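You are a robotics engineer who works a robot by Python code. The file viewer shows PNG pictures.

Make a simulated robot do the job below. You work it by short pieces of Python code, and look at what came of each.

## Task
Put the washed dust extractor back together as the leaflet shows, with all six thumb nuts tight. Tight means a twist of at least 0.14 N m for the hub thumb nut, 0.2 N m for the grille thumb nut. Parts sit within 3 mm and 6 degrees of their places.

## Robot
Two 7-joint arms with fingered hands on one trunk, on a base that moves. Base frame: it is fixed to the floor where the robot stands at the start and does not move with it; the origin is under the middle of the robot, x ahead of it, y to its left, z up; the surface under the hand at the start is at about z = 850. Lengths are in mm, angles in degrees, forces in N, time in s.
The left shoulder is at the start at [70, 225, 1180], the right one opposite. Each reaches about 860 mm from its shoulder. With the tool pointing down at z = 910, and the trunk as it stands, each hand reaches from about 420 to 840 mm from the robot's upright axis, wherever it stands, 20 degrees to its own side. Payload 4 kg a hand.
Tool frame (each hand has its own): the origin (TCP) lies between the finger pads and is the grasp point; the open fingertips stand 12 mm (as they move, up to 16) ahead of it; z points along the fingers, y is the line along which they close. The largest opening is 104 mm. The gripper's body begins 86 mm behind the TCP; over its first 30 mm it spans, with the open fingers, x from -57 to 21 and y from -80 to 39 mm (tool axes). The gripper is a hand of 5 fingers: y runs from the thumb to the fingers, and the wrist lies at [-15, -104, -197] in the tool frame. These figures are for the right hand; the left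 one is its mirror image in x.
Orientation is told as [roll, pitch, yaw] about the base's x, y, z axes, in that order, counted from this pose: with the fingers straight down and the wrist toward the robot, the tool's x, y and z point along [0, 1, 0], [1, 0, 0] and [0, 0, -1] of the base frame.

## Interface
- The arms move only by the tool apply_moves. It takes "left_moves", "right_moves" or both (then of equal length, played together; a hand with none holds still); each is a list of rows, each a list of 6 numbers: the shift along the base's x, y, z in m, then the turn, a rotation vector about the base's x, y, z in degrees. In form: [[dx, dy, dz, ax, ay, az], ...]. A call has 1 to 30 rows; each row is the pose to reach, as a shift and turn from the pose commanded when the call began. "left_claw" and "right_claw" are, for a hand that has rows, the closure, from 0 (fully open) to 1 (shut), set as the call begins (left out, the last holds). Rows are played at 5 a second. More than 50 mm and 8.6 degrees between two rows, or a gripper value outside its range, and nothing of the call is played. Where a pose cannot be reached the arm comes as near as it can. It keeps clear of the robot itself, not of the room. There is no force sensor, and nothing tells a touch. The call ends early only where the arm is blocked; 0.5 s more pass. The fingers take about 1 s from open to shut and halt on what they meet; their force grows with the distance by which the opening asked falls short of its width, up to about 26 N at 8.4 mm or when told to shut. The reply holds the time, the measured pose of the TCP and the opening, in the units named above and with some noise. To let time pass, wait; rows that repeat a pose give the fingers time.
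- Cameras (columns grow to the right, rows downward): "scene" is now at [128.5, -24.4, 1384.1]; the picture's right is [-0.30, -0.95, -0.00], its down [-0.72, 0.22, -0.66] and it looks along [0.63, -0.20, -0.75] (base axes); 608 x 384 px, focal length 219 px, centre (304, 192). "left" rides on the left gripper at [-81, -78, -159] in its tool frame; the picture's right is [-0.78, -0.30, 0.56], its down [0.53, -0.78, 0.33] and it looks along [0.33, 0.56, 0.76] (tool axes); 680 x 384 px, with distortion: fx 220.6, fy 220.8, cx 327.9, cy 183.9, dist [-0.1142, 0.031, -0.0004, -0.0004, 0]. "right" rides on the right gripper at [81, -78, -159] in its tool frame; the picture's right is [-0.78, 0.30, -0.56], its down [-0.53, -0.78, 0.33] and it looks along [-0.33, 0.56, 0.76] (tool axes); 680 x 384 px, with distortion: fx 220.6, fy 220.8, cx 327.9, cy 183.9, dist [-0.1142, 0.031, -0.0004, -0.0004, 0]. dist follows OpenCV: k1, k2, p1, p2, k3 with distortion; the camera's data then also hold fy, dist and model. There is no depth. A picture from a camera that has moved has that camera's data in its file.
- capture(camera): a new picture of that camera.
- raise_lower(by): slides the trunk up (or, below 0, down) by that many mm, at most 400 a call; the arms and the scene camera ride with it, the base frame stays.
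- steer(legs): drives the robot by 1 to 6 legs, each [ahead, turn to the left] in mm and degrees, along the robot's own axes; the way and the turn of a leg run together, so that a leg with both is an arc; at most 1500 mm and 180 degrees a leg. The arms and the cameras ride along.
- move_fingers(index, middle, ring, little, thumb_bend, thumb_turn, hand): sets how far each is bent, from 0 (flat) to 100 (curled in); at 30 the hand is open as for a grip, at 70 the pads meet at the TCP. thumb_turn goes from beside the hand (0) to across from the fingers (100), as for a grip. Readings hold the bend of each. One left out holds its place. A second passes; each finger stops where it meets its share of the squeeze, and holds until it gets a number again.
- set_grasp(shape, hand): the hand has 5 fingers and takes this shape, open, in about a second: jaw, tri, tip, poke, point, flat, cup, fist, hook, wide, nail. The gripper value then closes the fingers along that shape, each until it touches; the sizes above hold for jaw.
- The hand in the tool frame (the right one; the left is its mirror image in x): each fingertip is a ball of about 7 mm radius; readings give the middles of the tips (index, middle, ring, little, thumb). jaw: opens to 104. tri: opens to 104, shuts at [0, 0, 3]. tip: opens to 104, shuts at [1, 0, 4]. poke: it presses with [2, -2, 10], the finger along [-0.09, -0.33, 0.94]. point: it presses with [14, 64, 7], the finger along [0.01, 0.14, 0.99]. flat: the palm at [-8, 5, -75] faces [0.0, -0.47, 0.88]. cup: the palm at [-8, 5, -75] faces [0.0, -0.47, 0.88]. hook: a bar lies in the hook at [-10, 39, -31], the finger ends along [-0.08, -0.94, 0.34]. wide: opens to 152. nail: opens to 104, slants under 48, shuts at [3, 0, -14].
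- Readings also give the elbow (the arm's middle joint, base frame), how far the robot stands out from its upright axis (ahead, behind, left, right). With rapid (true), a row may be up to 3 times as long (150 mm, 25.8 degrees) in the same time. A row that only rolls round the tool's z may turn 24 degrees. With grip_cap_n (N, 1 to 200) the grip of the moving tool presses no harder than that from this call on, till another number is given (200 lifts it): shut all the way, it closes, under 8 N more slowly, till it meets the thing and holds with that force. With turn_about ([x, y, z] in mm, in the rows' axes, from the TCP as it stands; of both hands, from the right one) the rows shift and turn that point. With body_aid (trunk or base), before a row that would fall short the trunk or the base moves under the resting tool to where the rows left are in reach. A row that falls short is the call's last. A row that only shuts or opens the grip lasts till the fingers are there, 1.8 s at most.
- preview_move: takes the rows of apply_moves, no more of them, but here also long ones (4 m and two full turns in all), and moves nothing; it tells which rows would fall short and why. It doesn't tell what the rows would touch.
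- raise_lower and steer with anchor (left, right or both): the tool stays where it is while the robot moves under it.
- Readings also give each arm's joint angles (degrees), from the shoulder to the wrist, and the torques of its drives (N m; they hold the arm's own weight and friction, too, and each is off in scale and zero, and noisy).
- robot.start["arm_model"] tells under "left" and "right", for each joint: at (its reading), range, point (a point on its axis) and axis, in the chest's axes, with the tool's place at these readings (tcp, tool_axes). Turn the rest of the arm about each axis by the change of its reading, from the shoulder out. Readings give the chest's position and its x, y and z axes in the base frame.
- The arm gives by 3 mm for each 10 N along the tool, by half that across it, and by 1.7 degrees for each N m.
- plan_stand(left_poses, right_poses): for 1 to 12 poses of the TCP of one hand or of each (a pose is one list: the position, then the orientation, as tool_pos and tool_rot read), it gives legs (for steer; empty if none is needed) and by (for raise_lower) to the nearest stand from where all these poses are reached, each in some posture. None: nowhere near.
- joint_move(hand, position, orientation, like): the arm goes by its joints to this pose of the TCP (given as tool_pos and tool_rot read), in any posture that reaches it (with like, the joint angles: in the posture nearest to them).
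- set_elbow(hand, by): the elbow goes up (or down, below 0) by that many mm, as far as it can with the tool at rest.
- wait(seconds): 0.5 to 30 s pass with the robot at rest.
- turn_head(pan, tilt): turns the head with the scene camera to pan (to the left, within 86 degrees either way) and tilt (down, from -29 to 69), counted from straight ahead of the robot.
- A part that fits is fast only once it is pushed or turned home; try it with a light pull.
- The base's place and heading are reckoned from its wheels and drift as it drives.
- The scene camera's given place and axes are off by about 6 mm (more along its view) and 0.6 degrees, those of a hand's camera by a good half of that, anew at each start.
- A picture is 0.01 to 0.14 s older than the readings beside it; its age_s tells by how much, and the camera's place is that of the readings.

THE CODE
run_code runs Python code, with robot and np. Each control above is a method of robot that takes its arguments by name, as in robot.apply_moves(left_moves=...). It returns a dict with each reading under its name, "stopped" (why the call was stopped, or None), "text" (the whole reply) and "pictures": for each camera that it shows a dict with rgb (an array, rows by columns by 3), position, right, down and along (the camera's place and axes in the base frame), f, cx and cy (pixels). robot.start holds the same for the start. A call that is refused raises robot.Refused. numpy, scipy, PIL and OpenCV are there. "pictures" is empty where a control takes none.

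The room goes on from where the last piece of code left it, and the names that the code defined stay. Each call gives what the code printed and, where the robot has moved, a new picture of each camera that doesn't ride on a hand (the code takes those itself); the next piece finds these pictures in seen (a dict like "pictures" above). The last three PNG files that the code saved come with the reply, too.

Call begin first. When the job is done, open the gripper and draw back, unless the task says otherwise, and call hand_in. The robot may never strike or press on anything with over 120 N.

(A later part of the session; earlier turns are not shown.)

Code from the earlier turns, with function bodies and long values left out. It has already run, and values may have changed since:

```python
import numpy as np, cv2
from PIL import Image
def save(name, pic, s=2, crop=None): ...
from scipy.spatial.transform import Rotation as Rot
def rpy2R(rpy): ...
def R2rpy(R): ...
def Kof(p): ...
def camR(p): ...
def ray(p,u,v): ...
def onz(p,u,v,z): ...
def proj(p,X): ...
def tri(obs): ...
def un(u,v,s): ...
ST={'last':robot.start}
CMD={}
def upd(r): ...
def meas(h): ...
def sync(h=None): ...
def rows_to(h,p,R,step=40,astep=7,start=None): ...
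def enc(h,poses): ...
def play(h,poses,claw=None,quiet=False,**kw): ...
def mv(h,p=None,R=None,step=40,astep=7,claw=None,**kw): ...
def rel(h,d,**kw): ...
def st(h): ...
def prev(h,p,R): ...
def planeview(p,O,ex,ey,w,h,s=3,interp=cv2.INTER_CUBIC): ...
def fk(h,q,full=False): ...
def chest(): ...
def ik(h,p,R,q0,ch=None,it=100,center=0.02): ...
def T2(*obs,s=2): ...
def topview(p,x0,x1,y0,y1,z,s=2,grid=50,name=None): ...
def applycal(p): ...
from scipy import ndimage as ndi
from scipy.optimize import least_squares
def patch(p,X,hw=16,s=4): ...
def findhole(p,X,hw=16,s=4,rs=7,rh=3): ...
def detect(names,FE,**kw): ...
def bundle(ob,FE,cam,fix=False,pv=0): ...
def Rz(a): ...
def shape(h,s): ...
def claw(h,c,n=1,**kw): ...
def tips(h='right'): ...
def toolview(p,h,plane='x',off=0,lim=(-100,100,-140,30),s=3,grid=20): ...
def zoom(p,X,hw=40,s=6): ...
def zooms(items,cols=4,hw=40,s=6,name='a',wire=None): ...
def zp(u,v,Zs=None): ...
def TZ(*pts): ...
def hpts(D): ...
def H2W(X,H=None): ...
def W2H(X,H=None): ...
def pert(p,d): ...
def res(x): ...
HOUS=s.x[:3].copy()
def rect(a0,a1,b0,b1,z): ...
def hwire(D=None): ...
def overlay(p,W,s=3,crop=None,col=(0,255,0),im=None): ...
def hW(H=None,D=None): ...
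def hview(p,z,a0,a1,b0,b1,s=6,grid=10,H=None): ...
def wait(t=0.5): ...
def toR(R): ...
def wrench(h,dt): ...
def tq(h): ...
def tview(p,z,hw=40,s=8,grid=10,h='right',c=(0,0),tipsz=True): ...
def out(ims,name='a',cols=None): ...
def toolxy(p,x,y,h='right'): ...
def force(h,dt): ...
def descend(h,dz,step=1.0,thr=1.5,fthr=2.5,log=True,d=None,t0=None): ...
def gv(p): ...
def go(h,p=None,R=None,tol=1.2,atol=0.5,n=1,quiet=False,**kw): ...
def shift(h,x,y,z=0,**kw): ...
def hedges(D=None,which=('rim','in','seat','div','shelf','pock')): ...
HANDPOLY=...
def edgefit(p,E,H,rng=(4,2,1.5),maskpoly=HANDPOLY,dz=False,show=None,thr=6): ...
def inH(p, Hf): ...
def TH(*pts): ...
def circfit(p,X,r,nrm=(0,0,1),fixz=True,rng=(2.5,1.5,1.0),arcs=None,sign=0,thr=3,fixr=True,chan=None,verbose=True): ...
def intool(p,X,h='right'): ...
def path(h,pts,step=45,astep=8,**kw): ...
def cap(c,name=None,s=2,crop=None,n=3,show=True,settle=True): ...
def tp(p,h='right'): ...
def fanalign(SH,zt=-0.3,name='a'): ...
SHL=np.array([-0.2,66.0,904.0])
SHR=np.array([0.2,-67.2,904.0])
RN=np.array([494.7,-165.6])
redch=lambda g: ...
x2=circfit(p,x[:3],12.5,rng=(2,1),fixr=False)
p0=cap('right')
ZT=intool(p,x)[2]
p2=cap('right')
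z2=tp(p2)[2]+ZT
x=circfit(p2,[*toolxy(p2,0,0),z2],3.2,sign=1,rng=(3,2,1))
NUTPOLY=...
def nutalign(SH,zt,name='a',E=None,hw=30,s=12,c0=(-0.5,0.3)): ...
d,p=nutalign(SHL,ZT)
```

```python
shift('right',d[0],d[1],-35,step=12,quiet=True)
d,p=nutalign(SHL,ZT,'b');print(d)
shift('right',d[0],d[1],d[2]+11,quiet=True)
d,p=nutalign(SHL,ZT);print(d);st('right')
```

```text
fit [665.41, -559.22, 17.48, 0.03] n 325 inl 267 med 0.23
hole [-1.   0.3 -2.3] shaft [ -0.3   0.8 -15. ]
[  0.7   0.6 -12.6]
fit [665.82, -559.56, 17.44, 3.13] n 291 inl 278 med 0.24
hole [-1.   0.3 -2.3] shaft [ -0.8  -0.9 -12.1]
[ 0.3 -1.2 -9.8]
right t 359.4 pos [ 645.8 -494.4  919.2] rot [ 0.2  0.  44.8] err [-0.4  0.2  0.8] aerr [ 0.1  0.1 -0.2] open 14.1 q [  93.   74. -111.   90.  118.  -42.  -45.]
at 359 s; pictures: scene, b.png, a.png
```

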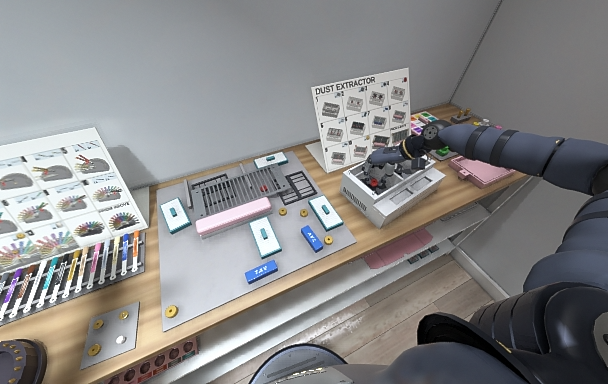

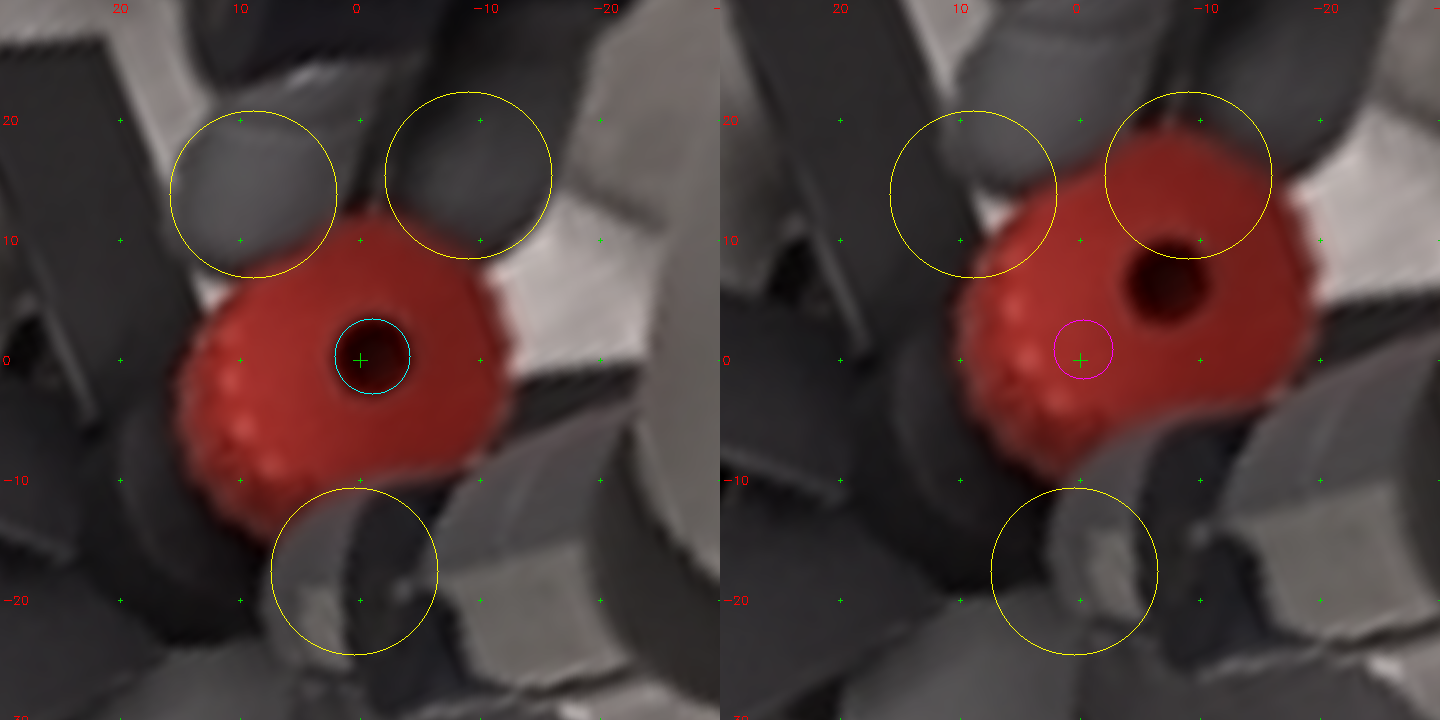

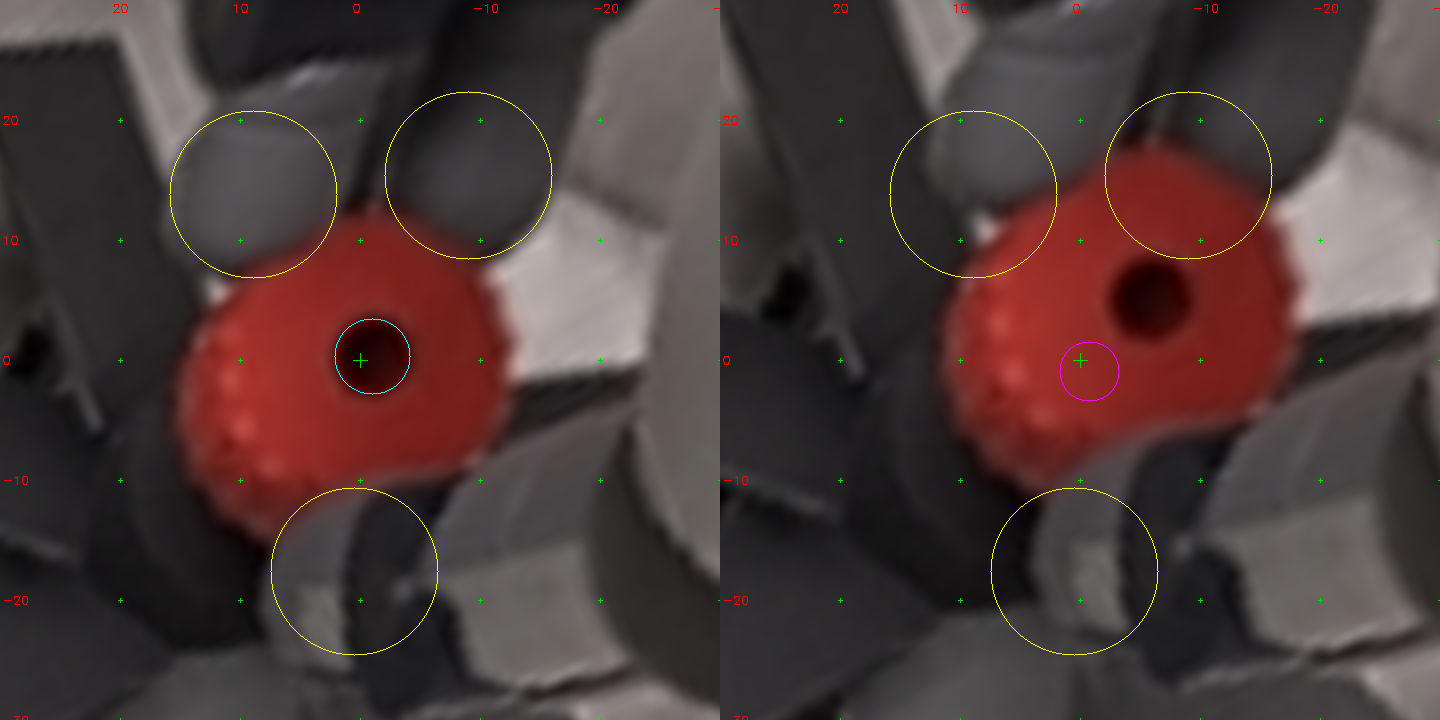

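```python
import inspect
DZ0=1.4
def edgefit(p,E,H,rng=(4,2,1.5),maskpoly=HANDPOLY,dz=True,show=None,thr=6,wz=3.0,verbose=True):
    g=ndi.gaussian_filter(p['rgb'].astype(float),(0.5,0.5,0));H=np.array(list(H[:3])+[DZ0]) 
    P=[];Tn=[]
    for a,b in E:
        L=np.linalg.norm(b-a);n=max(2,int(L/3))
        for t in (np.arange(n)+.5)/n: P.append(a+(b-a)*t);Tn.append((b-a)/L)
    P=np.array(P);Tn=np.array(Tn)
    f=lambda X,H:H2W(X,H)+[0,0,H[3]]
    for R_ in rng:
        W=f(P,H);c=(W-p['position'])@camR(p);uv=proj(p,W);t=proj(p,f(P+Tn,H))-uv;t/=np.linalg.norm(t,axis=1)[:,None];n=np.c_[-t[:,1],t[:,0]]
        ok=(c[:,2]>1)&(np.hypot(c[:,0],c[:,1])<2*c[:,2])&(uv[:,0]>5)&(uv[:,0]<675)&(uv[:,1]>5)&(uv[:,1]<379)
        mp=maskpoly if p.get('cam','right')=='right' else np.c_[656-maskpoly[:,0],maskpoly[:,1]]
        ok&=np.array([cv2.pointPolygonTest(mp.astype(np.int32),(float(a),float(b)),False)<0 for a,b in uv])
        ss=np.arange(-R_-.5,R_+.51,0.125);S=uv[:,None]+n[:,None]*ss[None,:,None]
        I=np.stack([ndi.map_coordinates(g[...,k],[S[...,1],S[...,0]],order=2,mode='nearest') for k in range(3)],-1)
        G=np.linalg.norm(I[:,8:]-I[:,:-8],axis=2)/1.73;sg=ss[4:-4]
        k=(G*np.exp(-(sg/(2*R_))**2)).argmax(1);gm=G[np.arange(len(k)),k];ok&=(gm>thr)&(k>0)&(k<len(sg)-1)
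        tg=uv+n*sg[k][:,None]
        def res(x):
            r=((proj(p,f(P[ok],x))-tg[ok])*n[ok]).sum(1)
            return np.r_[np.sign(r)*0.4*np.sqrt(np.log1p((r/0.4)**2)),(x[3]-DZ0)*wz]
        s=least_squares(res,H);H=s.x
    r=((proj(p,f(P[ok],H))-tg[ok])*n[ok]).sum(1)
    if verbose: print('fit',np.round(H,2).tolist(),'n',ok.sum(),'inl',(np.abs(r)<0.6).sum(),'med',round(np.median(np.abs(r)),2))
    if show: Image.fromarray(overlay(p,[(f(a,H),f(b,H)) for a,b in E],3,(60,40,520,384))).save(show+'.png')
    return H
d,p=nutalign(SHL,ZT,'b');print(d)
shift('right',d[0],d[1],0,quiet=True)
d,p=nutalign(SHL,ZT,'b');print(d)
hit=descend('right',4,1,thr=2.0,fthr=1.8)
d,p=nutalign(SHL,ZT);print(d);st('right')
```

```text
fit [666.36, -558.97, 17.45, 1.3] n 320 inl 263 med 0.14
hole [-1.   0.3 -2.3] shaft [ -0.7  -0.1 -13.9]
[  0.3  -0.4 -11.6]
fit [666.36, -558.94, 17.45, 1.27] n 321 inl 262 med 0.14
hole [-1.   0.3 -2.3] shaft [ -0.7  -0.1 -14. ]
[  0.3  -0.4 -11.6]
p [ 644.8 -494.8  918.8] e [-1.  -0.4  0.6] F [-1.1 -0.8  1.9] op 14.2
contact at [ 644.8 -494.8  918.8] F [-1.1 -0.8  1.9] e [-1.  -0.4  0.6]
fit [665.95, -559.24, 17.47, 1.46] n 310 inl 260 med 0.13
hole [-1.4  0.4 -2.3] shaft [ -1.1  -0.8 -13.4]
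[  0.4  -1.2 -11.1]
right t 361.7 pos [ 644.7 -494.8  918.8] rot [ 0.2  0.  44.7] err [-1.  -0.1  1.4] aerr [ 0.1  0.1 -0.3] open 14.2 q [  93.   74. -111.   90.  118.  -42.  -45.]
at 362 s; pictures: scene, b.png, a.png
```

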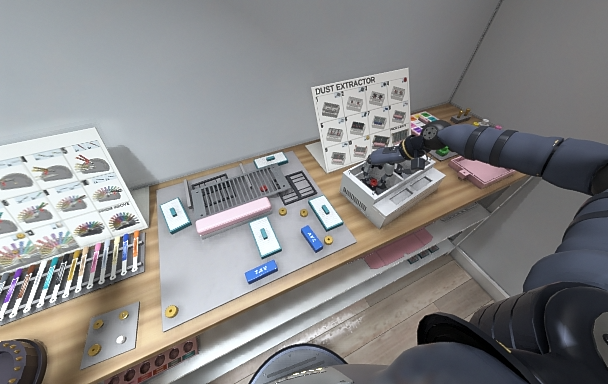

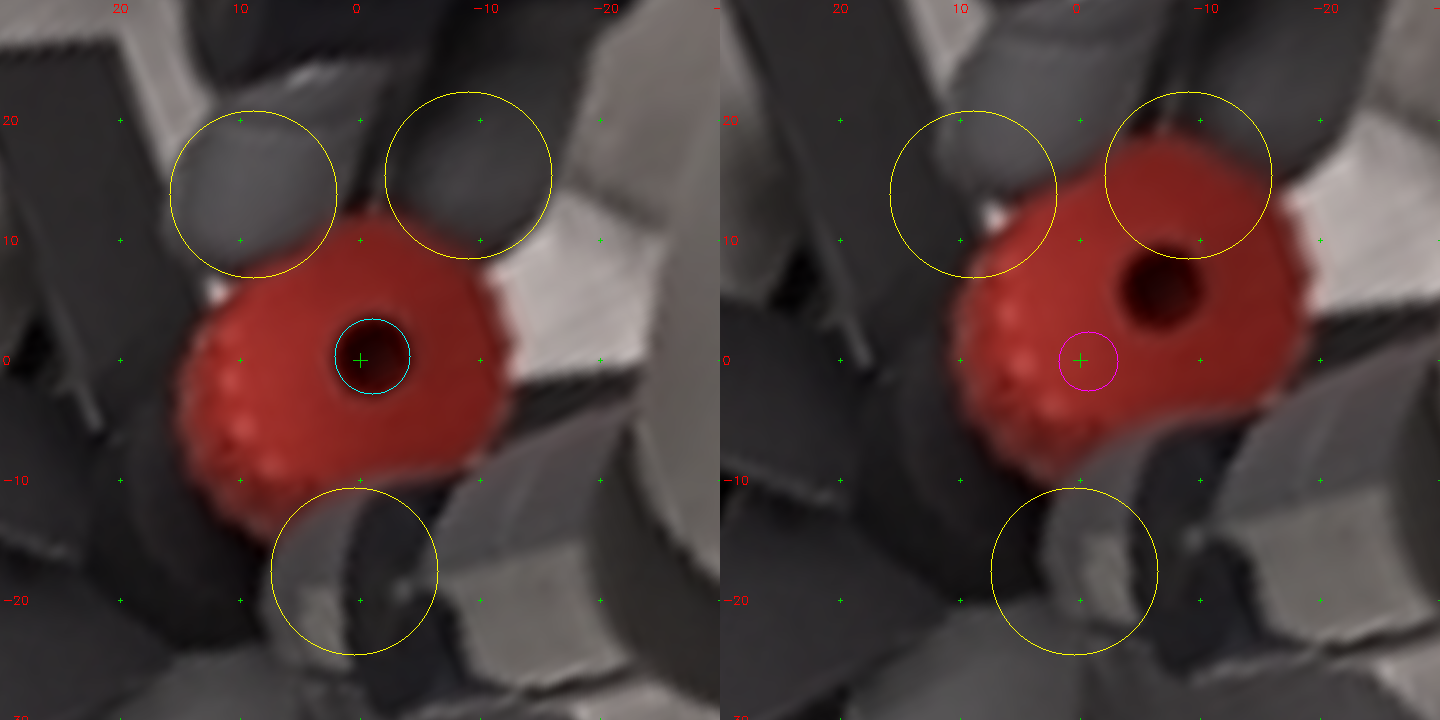

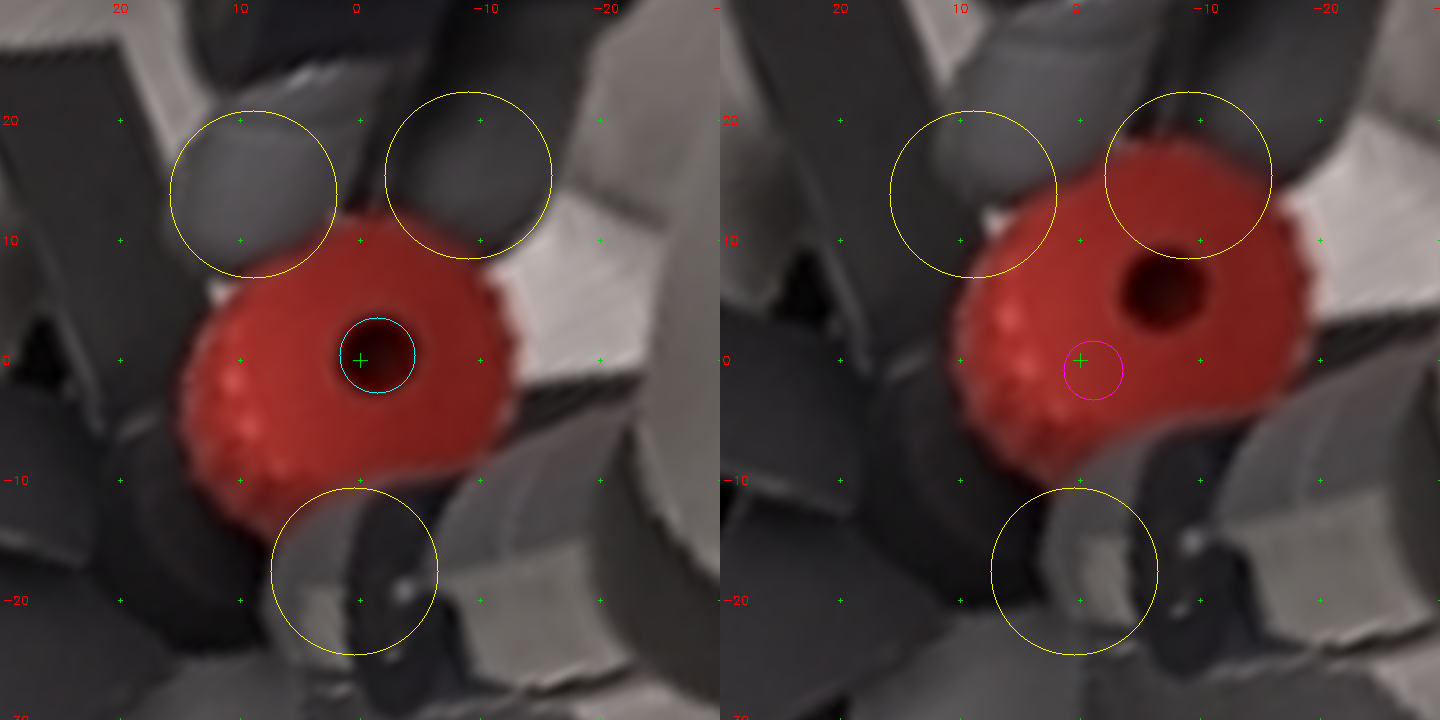

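```python
t0=tq('right')
shift('right',0.3,-1.0,-0.5,quiet=True);print(force('right',tq('right')-t0))
d,p=nutalign(SHL,ZT,'b');print(d)
for i in range(2):
    shift('right',0,0,-1,quiet=True);print(force('right',tq('right')-t0),meas('right')[0]-CMD['right'][0])
    d,p=nutalign(SHL,ZT);print(d)
```

```text
[ 0.5  0.9 -1.7]
fit [665.18, -558.36, 17.46, 0.95] n 332 inl 259 med 0.23
hole [-1.2  0.5 -2.3] shaft [ -1.5   0.3 -12.8]
[ -0.3  -0.2 -10.5]
[-0.4  0.5 -0.8] [-0.9 -0.1  0.2]
fit [665.45, -558.7, 17.44, 1.02] n 328 inl 262 med 0.18
hole [-1.2  0.6 -2.3] shaft [ -1.4   0.4 -11.7]
[-0.3 -0.2 -9.4]
[-0.4  0.5 -0.7] [ 0.3 -0.5 -0.1]
fit [665.93, -559.02, 17.42, 1.05] n 325 inl 254 med 0.15
hole [-1.3  0.6 -2.3] shaft [-1.4  0.3 -9.9]
[-0.2 -0.3 -7.6]
at 365 s; pictures: scene, b.png, a.png
```

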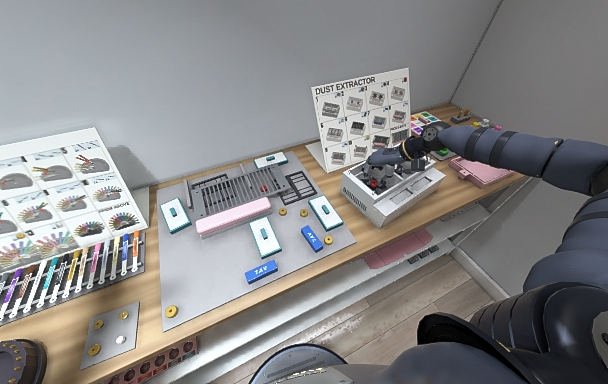

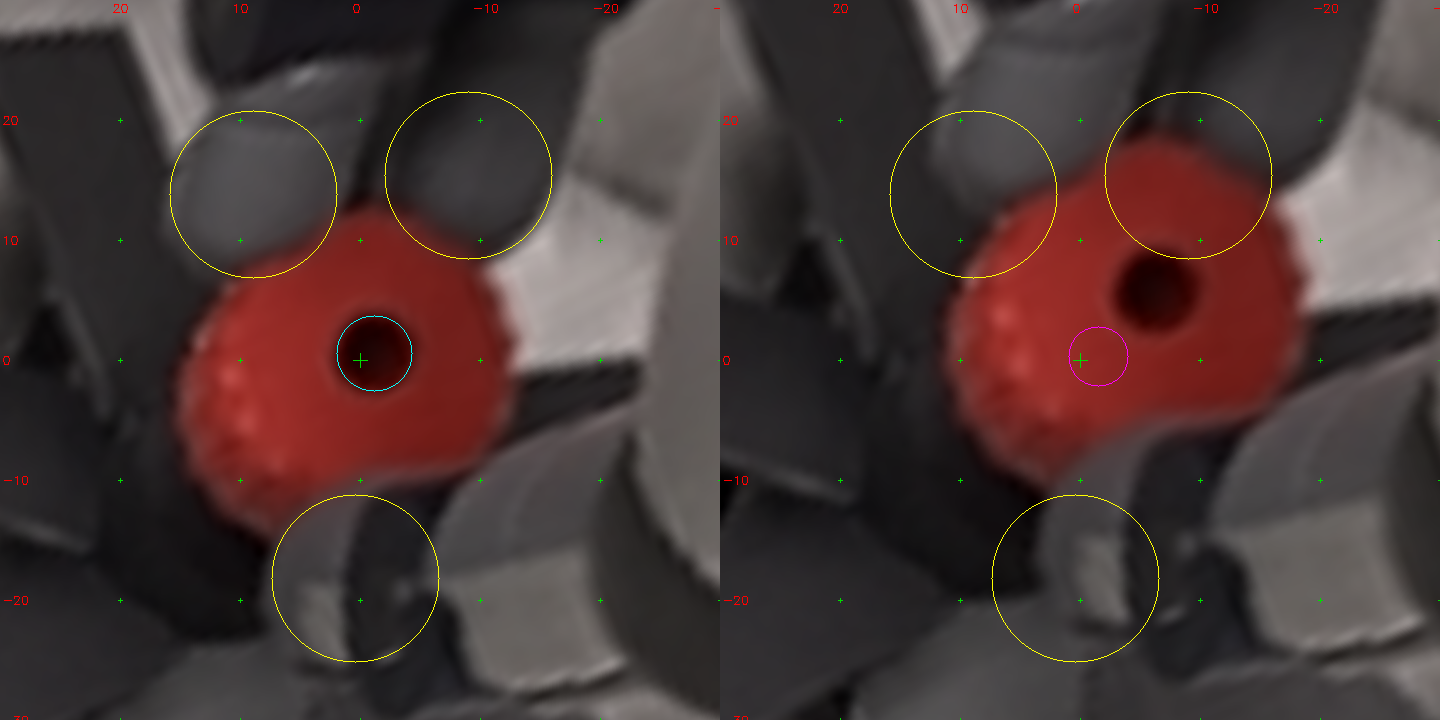

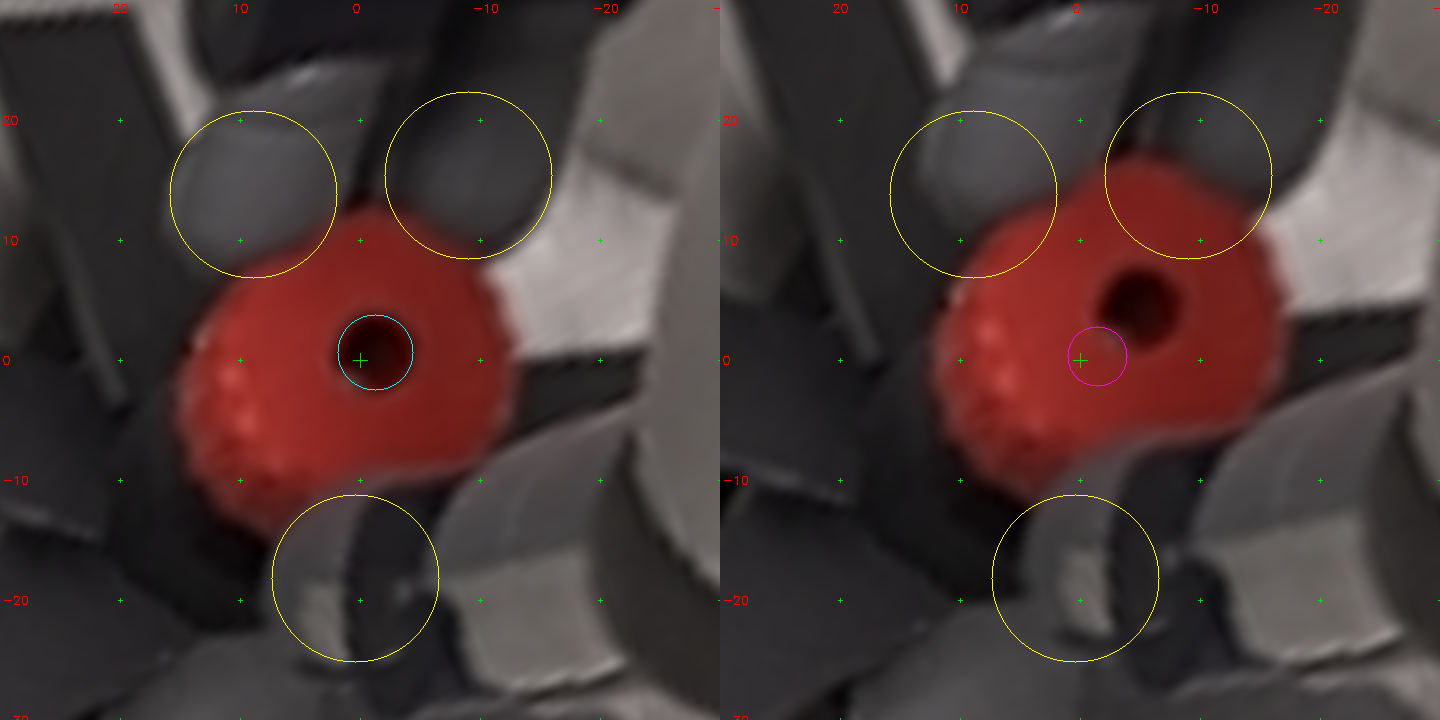

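```python
for i in range(5):
    shift('right',0,0,-1,quiet=True);F=force('right',tq('right')-t0);print(F,meas('right')[0]-CMD['right'][0])
    d,p=nutalign(SHL,ZT);print(d)
    if F[2]>2.0: break
```

```text
[-0.4  0.5 -1. ] [-0.6  0.1  1.3]
fit [665.94, -558.66, 17.5, 1.3] n 319 inl 263 med 0.14
hole [-1.3  0.6 -2.3] shaft [-1.3  0.3 -9. ]
[-0.  -0.3 -6.7]
[-0.5  0.4 -1.1] [ 0.4 -0.3 -1.8]
fit [665.68, -558.68, 17.45, 1.02] n 325 inl 259 med 0.18
hole [-1.1  0.4 -2.3] shaft [-1.2  0.1 -7.2]
[-0.2 -0.3 -4.9]
[ 0.6  1.  -2.5] [ 0.4 -0.3 -0.7]
fit [665.65, -558.74, 17.45, 1.03] n 330 inl 255 med 0.25
hole [-0.9  0.1 -2.3] shaft [-1.2  0.1 -7.1]
[-0.3  0.  -4.7]
[2.1 0.2 0.5] [-1.7 -0.4  0.5]
fit [664.97, -559.39, 17.44, 1.18] n 313 inl 259 med 0.13
hole [-1.8  0.7 -2.3] shaft [-2.5  0.6 -6.3]
[-0.6 -0.2 -4. ]
[0.9 0.4 2.5] [-1.4  1.4  0.8]
fit [665.85, -558.95, 17.4, 1.2] n 315 inl 253 med 0.14
hole [-2.2  0.9 -2.3] shaft [-2.6  0.5 -5.8]
[-0.4 -0.4 -3.4]
at 370 s; pictures: scene, a.png
```

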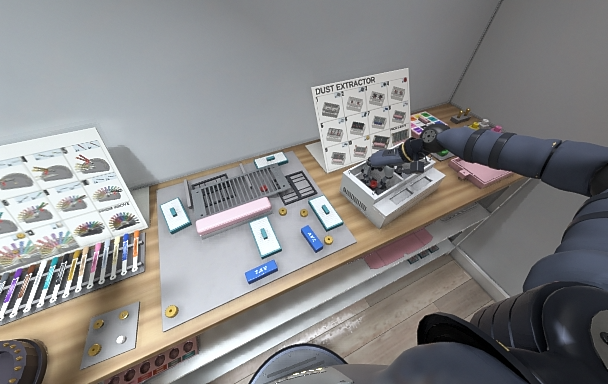

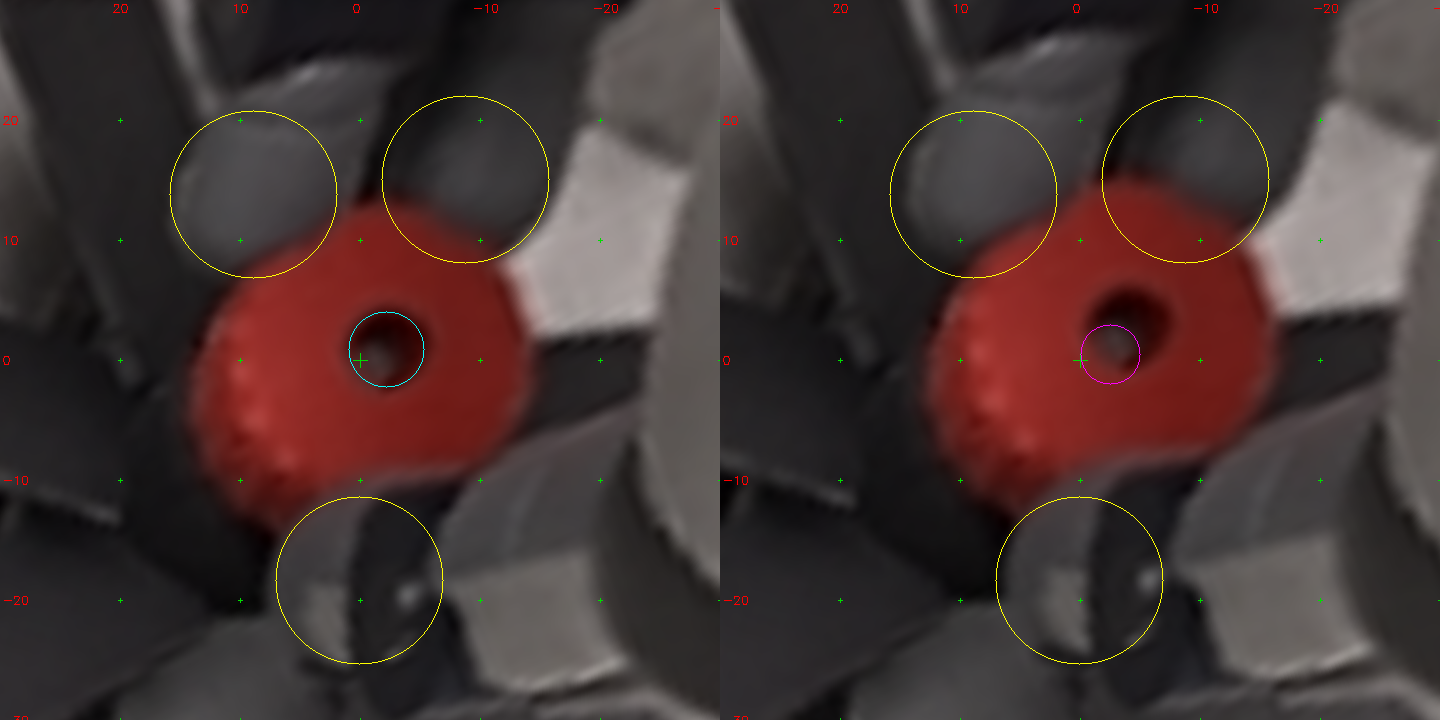

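```python
def yawof(h='right'): return R2rpy(CMD[h][1])[2]
def turn(h,c,dyaw,dz=0,astep=8,**kw):
    P,R=CMD[h];n=int(np.ceil(abs(dyaw)/astep));C=np.array([c[0],c[1],P[2]]);poses=[]
    for i in range(1,n+1):
        Q=Rz(dyaw*i/n);poses.append((C+Q@(P-C)+[0,0,dz*i/n],Q@R))
    return play(h,poses,quiet=True,**kw)
def cmdxy(x,y,h='right'):
    P,R=CMD[h];ey=R[:,1].copy();ey[2]=0;ey/=np.linalg.norm(ey);ex=np.array([-ey[1],ey[0],0]);return (P+ex*x+ey*y)[:2]
shift('right',-1.0,0.3,0,quiet=True)
C=cmdxy(-1.3,0.4);ims=[]
for i in range(4):
    turn('right',C,-40,-0.2)
    d,p=nutalign(SHL,ZT,c0=(-1.3,0.5));print(round(yawof()),d,'e',meas('right')[0]-CMD['right'][0],tq('right'),ST['last']['right_opening'])
    ims.append(tview(p,tp(p)[2]+ZT,30,8))
out(ims)
```

```text
fit [665.41, -560.2, 17.49, 1.66] n 360 inl 260 med 0.36
hole [-2.2  0.6 -2.3] shaft [-2.2  0.2 -5.4]
5 [ 0.  -0.5 -3. ] e [-1.3 -0.3  1. ] [ 9.7 -1.9  7.1  0.  -0.2  0.5 -0. ] 16.7
fit [665.17, -560.01, 17.6, 2.57] n 407 inl 348 med 0.13
hole [-3.2  0.7 -2.3] shaft [-2.9  0.2 -4.5]
-35 [ 0.3 -0.5 -2.2] e [0.2 0.5 2.2] [11.  -1.5  6.9  0.5 -0.5  0.3  0. ] 16.7
fit [664.1, -559.41, 17.65, 1.51] n 471 inl 439 med 0.13
hole [-3.6  1.2 -2.3] shaft [-3.5  0.8 -4.4]
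-75 [ 0.1 -0.4 -2.1] e [-0.9  0.8  0.7] [13.2 -0.3  6.9  0.6 -0.3  0.2  0. ] 17.1
fit [663.59, -559.93, 17.61, 1.8] n 498 inl 392 med 0.13
hole [-3.7  1.5 -2.3] shaft [-2.8  1.2 -3.6]
-115 [ 0.9 -0.3 -1.3] e [-1.1 -0.7 -0.3] [15.7 -0.1  6.6  0.1 -0.3  0.  -0. ] 17.1
at 378 s; pictures: scene, a.png
```

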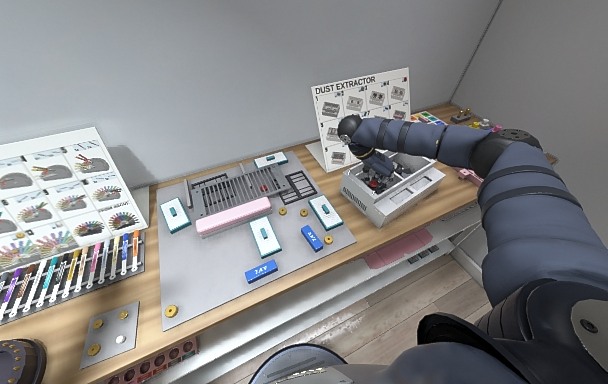

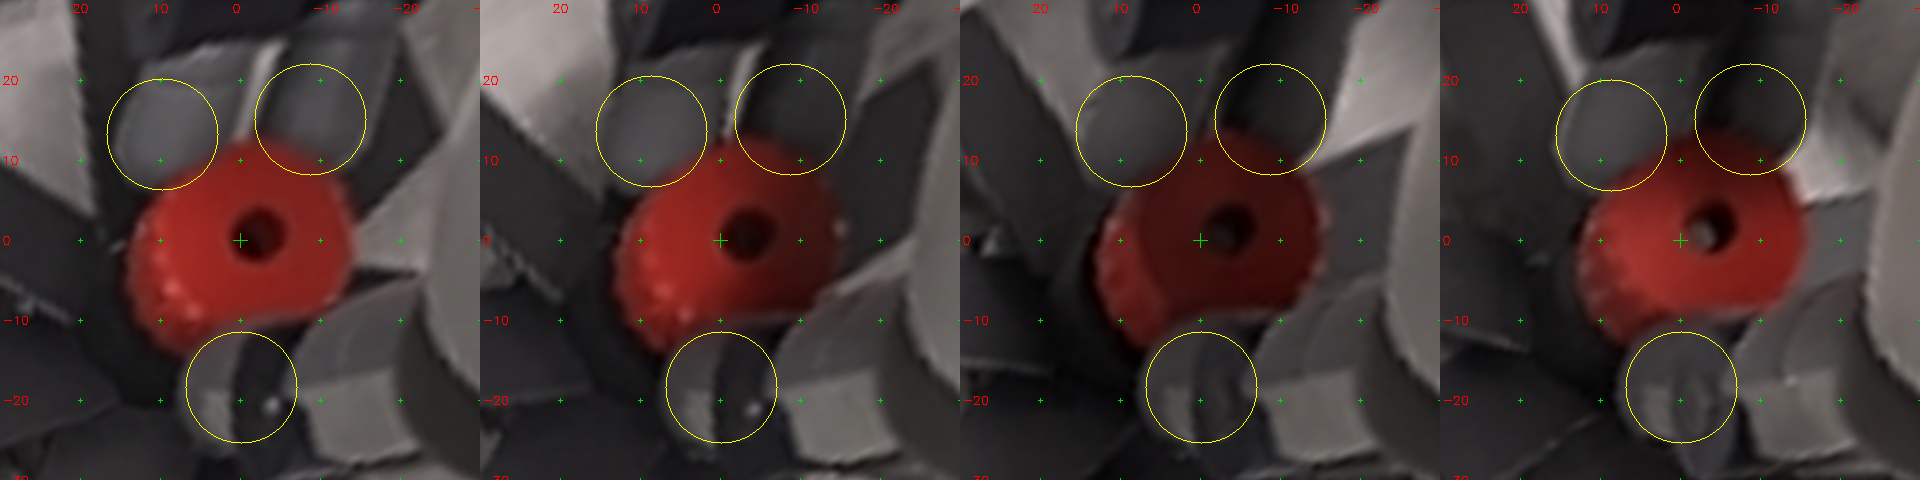

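```python
def nutview(z0,c0,E=None):
    p=cap('right');Hf=edgefit(p,E or hedges(),HOUS,maskpoly=NUTPOLY,verbose=False);p['Hf']=Hf
    q=inH(p,Hf);x=circfit(q,[*c0,z0],3.2,rng=(3,2,1),sign=1,verbose=False,chan=lambda g:g[...,0])
    return p,q,x
claw('right',0.68,3);tips()
shift('right',-1.5,0.3,1,quiet=True);C=CMD['right'][0][:2].copy()
o=[];ims=[]
for i in range(4):
    if i: turn('right',C,53)
    p,q,x=nutview(907,SHL[:2]);o.append((q,*proj(q,x[:3])[0]));print(round(yawof()),x,np.round(p['Hf'],1),'TCP in H',W2H(tp(p),p['Hf'])-[0,0,p['Hf'][3]])
    ims.append(tview(p,908.4,30,8))
print(tri(o));out(ims)
```

```text
tri open 33.7 bend [57.0, 58.0, 95.0, 97.0, 57.0, 100.0] tips [[9.0, 22.8, 3.5], [-9.4, 23.0, 4.3], [-25.4, -6.4, -55.8], [-35.4, -9.9, -62.2], [0.2, -24.4, 2.6]]
-115 [ -0.   66.4 907.    3.2] [ 662.9 -559.1   17.5    1.8] TCP in H [  3.6  65.5 908.6]
-62 [ -0.1  65.9 907.    3.2] [ 664.7 -559.4   17.6    1.1] TCP in H [  2.6  66.4 908.3]
-9 [ -0.   66.  907.    3.2] [ 666.  -560.5   17.5    1.6] TCP in H [  0.9  66.7 907.6]
44 [  0.6  65.9 907.    3.2] [ 665.5 -559.4   17.4    1. ] TCP in H [  1.1  65.7 908.6]
(array([  0.1,  66.2, 907.4]), [0.2, 0.1, 0.2, 0.3])
at 388 s; pictures: scene, a.png
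```

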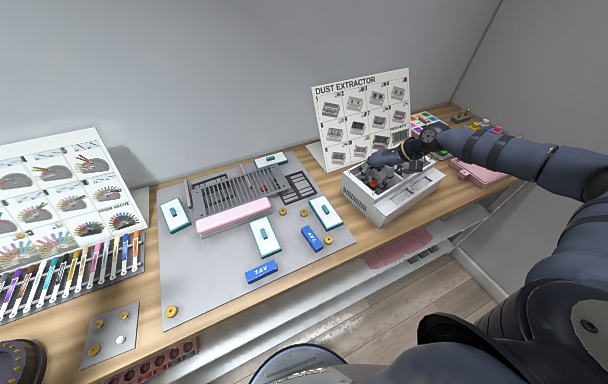

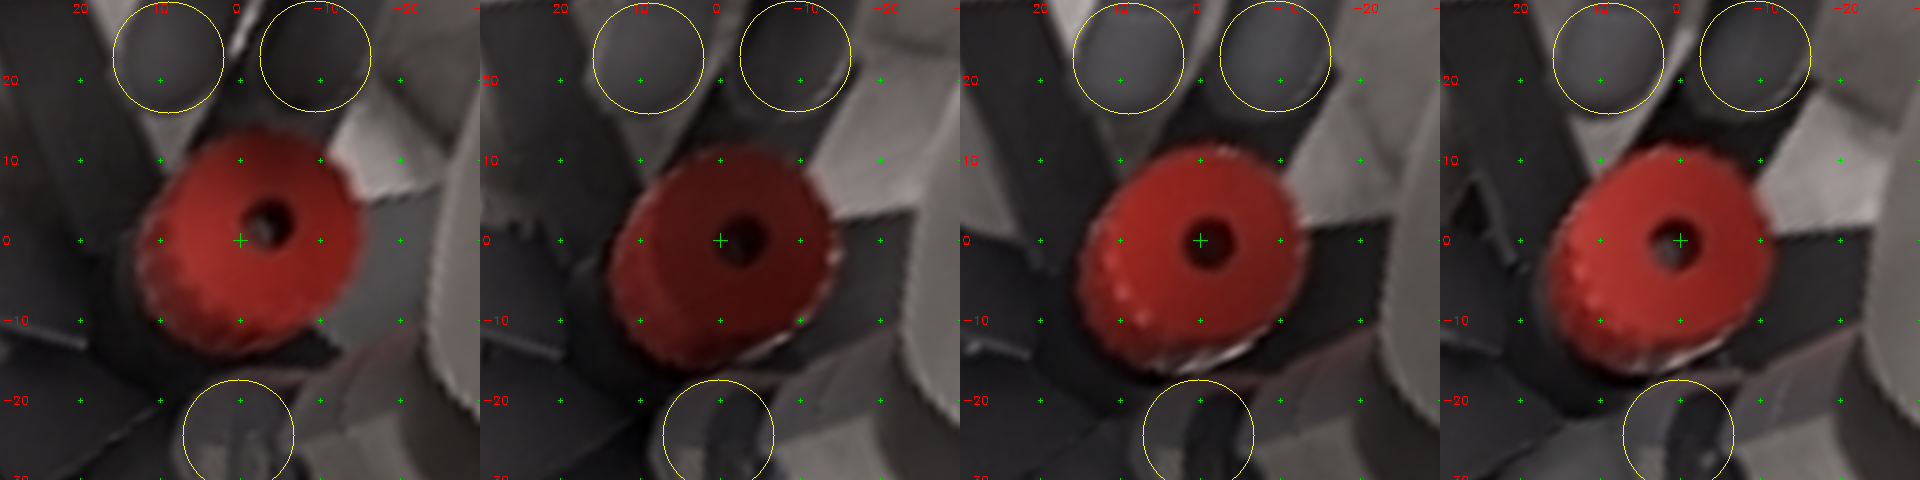

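```python
def wrench(h,dt):
    r=ST['last'];c,Rc=chest();P,Rq,pts,axs=fk(h,r[h+'_joint angles'],True)
    J=np.r_[np.cross(axs,(P-pts)/1000).T,axs.T]
    Wt=1/np.array([.3,.3,.15,.2,.06,.06,.02])
    A=np.r_[J.T*Wt[:,None],np.c_[np.zeros((2,3)),np.eye(3)[:2]/0.08]]
    return -np.linalg.lstsq(A,np.r_[np.array(dt)*Wt,0,0],rcond=None)[0]
def centre(AX,ztop,zt=0.0,E=None,tol=0.5,n=3):
    for i in range(n):
        p=cap('right');Hf=edgefit(p,E or hedges(),HOUS,maskpoly=NUTPOLY,verbose=False)
        t=intool(p,H2W([AX[0],AX[1],ztop],Hf)+[0,0,Hf[3]]);e=t-[-1.1,0.4,zt]
        if np.hypot(*e[:2])<tol and abs(e[2])<0.8: break
        shift('right',*e,quiet=True,step=10)
    print('centred',t,np.round(Hf,1));return p
def stroke(dyaw,dz,cap_n=8,inc=20,base=None,stopT=None,pics=False):
    claw('right',1.0,2,grip_cap_n=cap_n);C=cmdxy(-0.5,-0.9);n=int(round(abs(dyaw)/inc));log={};ims=[]
    for i in range(n):
        r=turn('right',C,dyaw/n,dz/n);y=round(yawof());log[y]=tq('right');pm,Rm=meas('right')
        s='yaw %d op %.1f e %s ae %.2f'%(y,r['right_opening'],pm-CMD['right'][0],Rot.from_matrix(Rm@CMD['right'][1].T).as_rotvec(degrees=True)[2])
        W=None
        if base and y in base: W=wrench('right',log[y]-base[y]);s+=' F %s Tz %.3f'%(W[:3],W[5])+' dtq '+str(np.round((log[y]-base[y])*100).astype(int))
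        print(s)
        if pics: p=cap('right',settle=False,n=1);ims.append(tview(p,tp(p)[2],25,8))
        if r['stopped'] or (stopT and W is not None and W[5]>stopT): break
    if pics: out(ims,'b',4)
    return log
def back(AX,z0,to=44,op=0.68,nv=3,E=None):
    claw('right',op,2);C=cmdxy(-0.5,-0.9);o=[];ims=[];dy=to-yawof()
    for i in range(nv):
        if i: turn('right',C,dy/(nv-1))
        p,q,x=nutview(z0,AX,E);o.append((q,*proj(q,x[:3])[0]));ims.append(tview(p,z0+DZ0,30,8))
    X,e=tri(o);print('nut top',X,e);out(ims);return X
AXL=np.array([0.05,66.2])
centre(AXL,907.4,0.0)
B1=stroke(-160,-0.8,8,pics=True)
X=back(AXL,906.5)
```

```text
centred [-1.   0.2 -0.3] [ 665.3 -558.7   17.4    1.3]
yaw 24 op 16.3 e [ 0.4  0.5 -0.9] ae -0.10
yaw 4 op 16.3 e [-0.   0.4 -1. ] ae 0.20
yaw -16 op 16.3 e [ 0.4  0.6 -0.6] ae -0.10
yaw -36 op 17.6 e [-0.9  0.4 -0.2] ae -0.20
yaw -56 op 17.5 e [-1.   0.7  0.1] ae -0.00
yaw -76 op 17.5 e [-0.5  0.9  0.1] ae 0.10
yaw -96 op 17.6 e [-0.4  1.   0.1] ae -0.00
yaw -116 op 16.1 e [-1.1  1.3  0.4] ae 0.00
nut top [ -0.   66.5 907. ] [0.1, 0.2, 0.0]
at 407 s; pictures: scene, b.png, a.png
```

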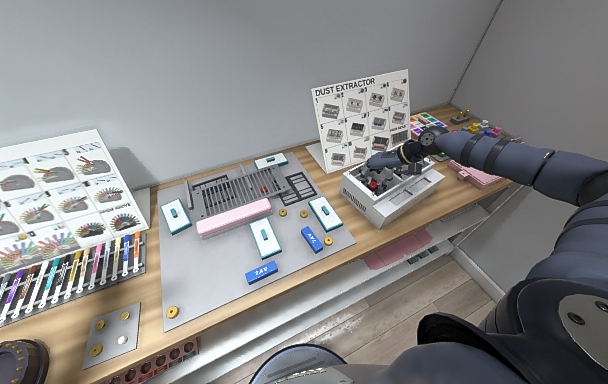

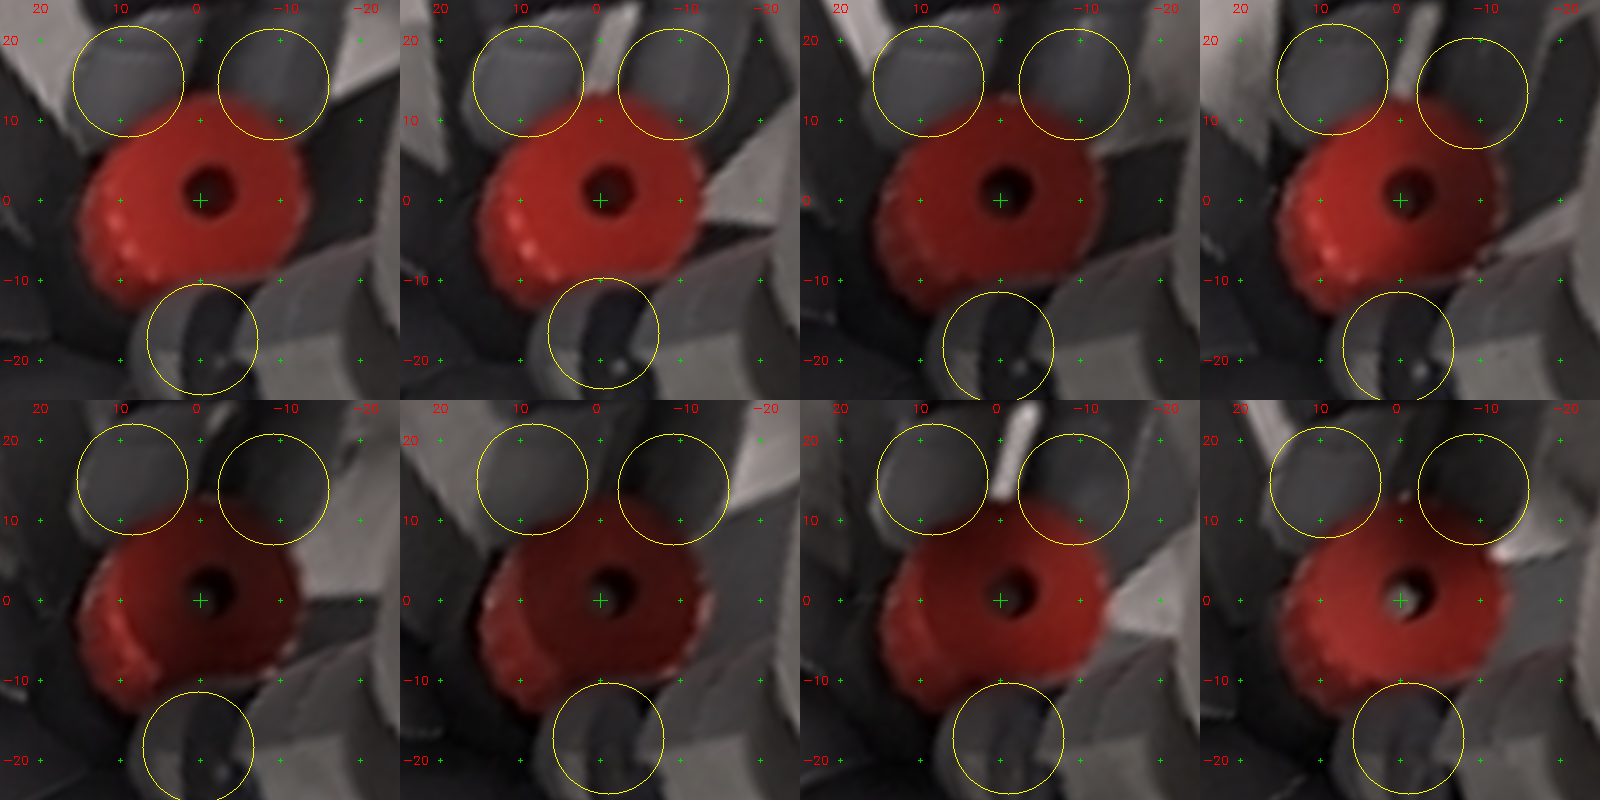

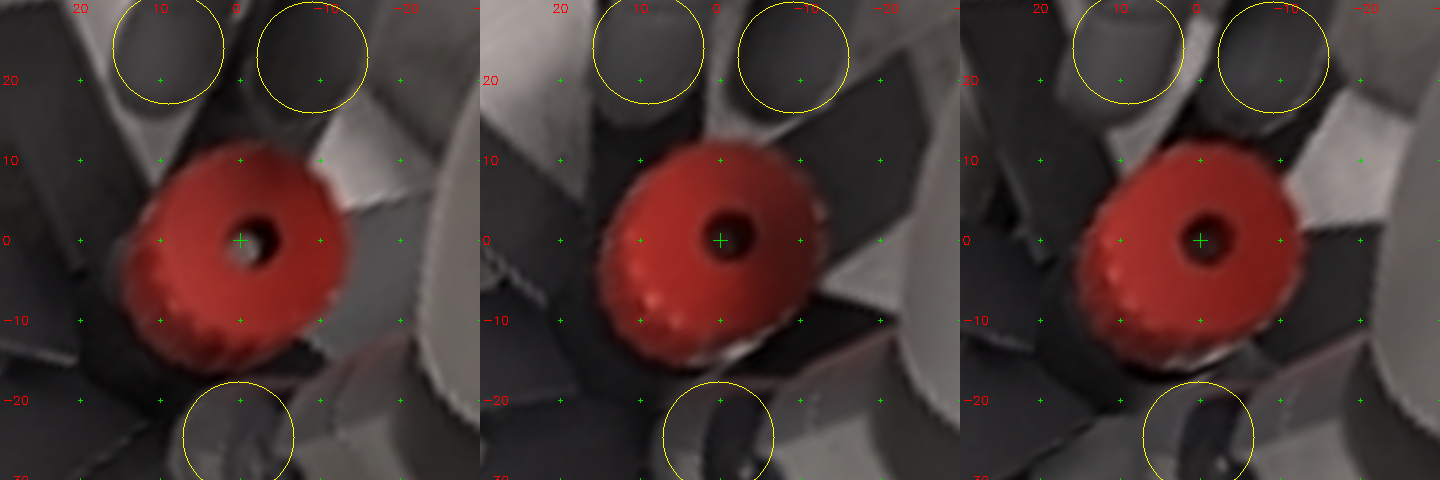

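```python
import datetime;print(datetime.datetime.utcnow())
for k in range(2):
    centre(AXL,X[2],0.0)
    B=stroke(-160,-0.5,8,base=B1,stopT=0.1)
    X=back(AXL,X[2]-0.4)
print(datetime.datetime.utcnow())
```

```text
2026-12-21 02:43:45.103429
centred [-0.9  0.5 -0.5] [ 665.9 -559.5   17.3    1. ]
yaw 24 op 15.4 e [-0.7 -0.6  0.9] ae 0.10 F [ 1.1  1.3 -1.2] Tz 0.089 dtq [ 13 144  16 -20 -11  -3   3]
yaw 4 op 15.4 e [-1.  -0.3  1. ] ae 0.00 F [ 0.6  1.  -1.5] Tz -0.016 dtq [ 56 150  38 -17 -11  13   1]
yaw -16 op 15.3 e [-0.6  0.2  1.1] ae -0.20 F [ 0.7  1.  -1.1] Tz -0.035 dtq [ 18 138  22 -10 -14  -4  -1]
yaw -36 op 15.0 e [-0.8  0.3  1.1] ae -0.10 F [ 0.2 -0.1 -0.7] Tz 0.044 dtq [31  4 19  2  2 -1  4]
yaw -56 op 15.1 e [-0.9  0.8  0.8] ae 0.20 F [0.6 0.8 1.9] Tz -0.034 dtq [ -75   74 -107   24    0  -15   -3]
yaw -76 op 15.1 e [-0.9  1.   0.8] ae -0.20 F [0.8 0.8 1.3] Tz 0.030 dtq [-119  109  -32  -39   33   -9   -2]
yaw -96 op 15.1 e [-0.5  1.2  1.4] ae 0.10 F [0.8 1.8 1.8] Tz -0.158 dtq [ -43  123 -107   -5   -7  -12  -10]
yaw -116 op 15.1 e [-0.2  1.6  1. ] ae 0.00 F [ 0.8  0.7 -0.2] Tz -0.030 dtq [-19  79 -13   4  -1 -18  -2]
nut top [ -0.2  65.8 906.5] [0.1, 0.3, 0.3]
centred [-0.9  0.2 -0.1] [ 666.2 -559.2   17.3    1.1]
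yaw 24 op 16.9 e [ 0.  -0.2 -0.2] ae 0.20 F [ 2.1  0.4 -1.8] Tz 0.165 dtq [ 27 121  11  40   1 -12  11]
nut top [  0.3  66.2 906.4] [0.1, 0.2, 0.2]
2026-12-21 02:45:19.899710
at 436 s; pictures: scene, a.png
```

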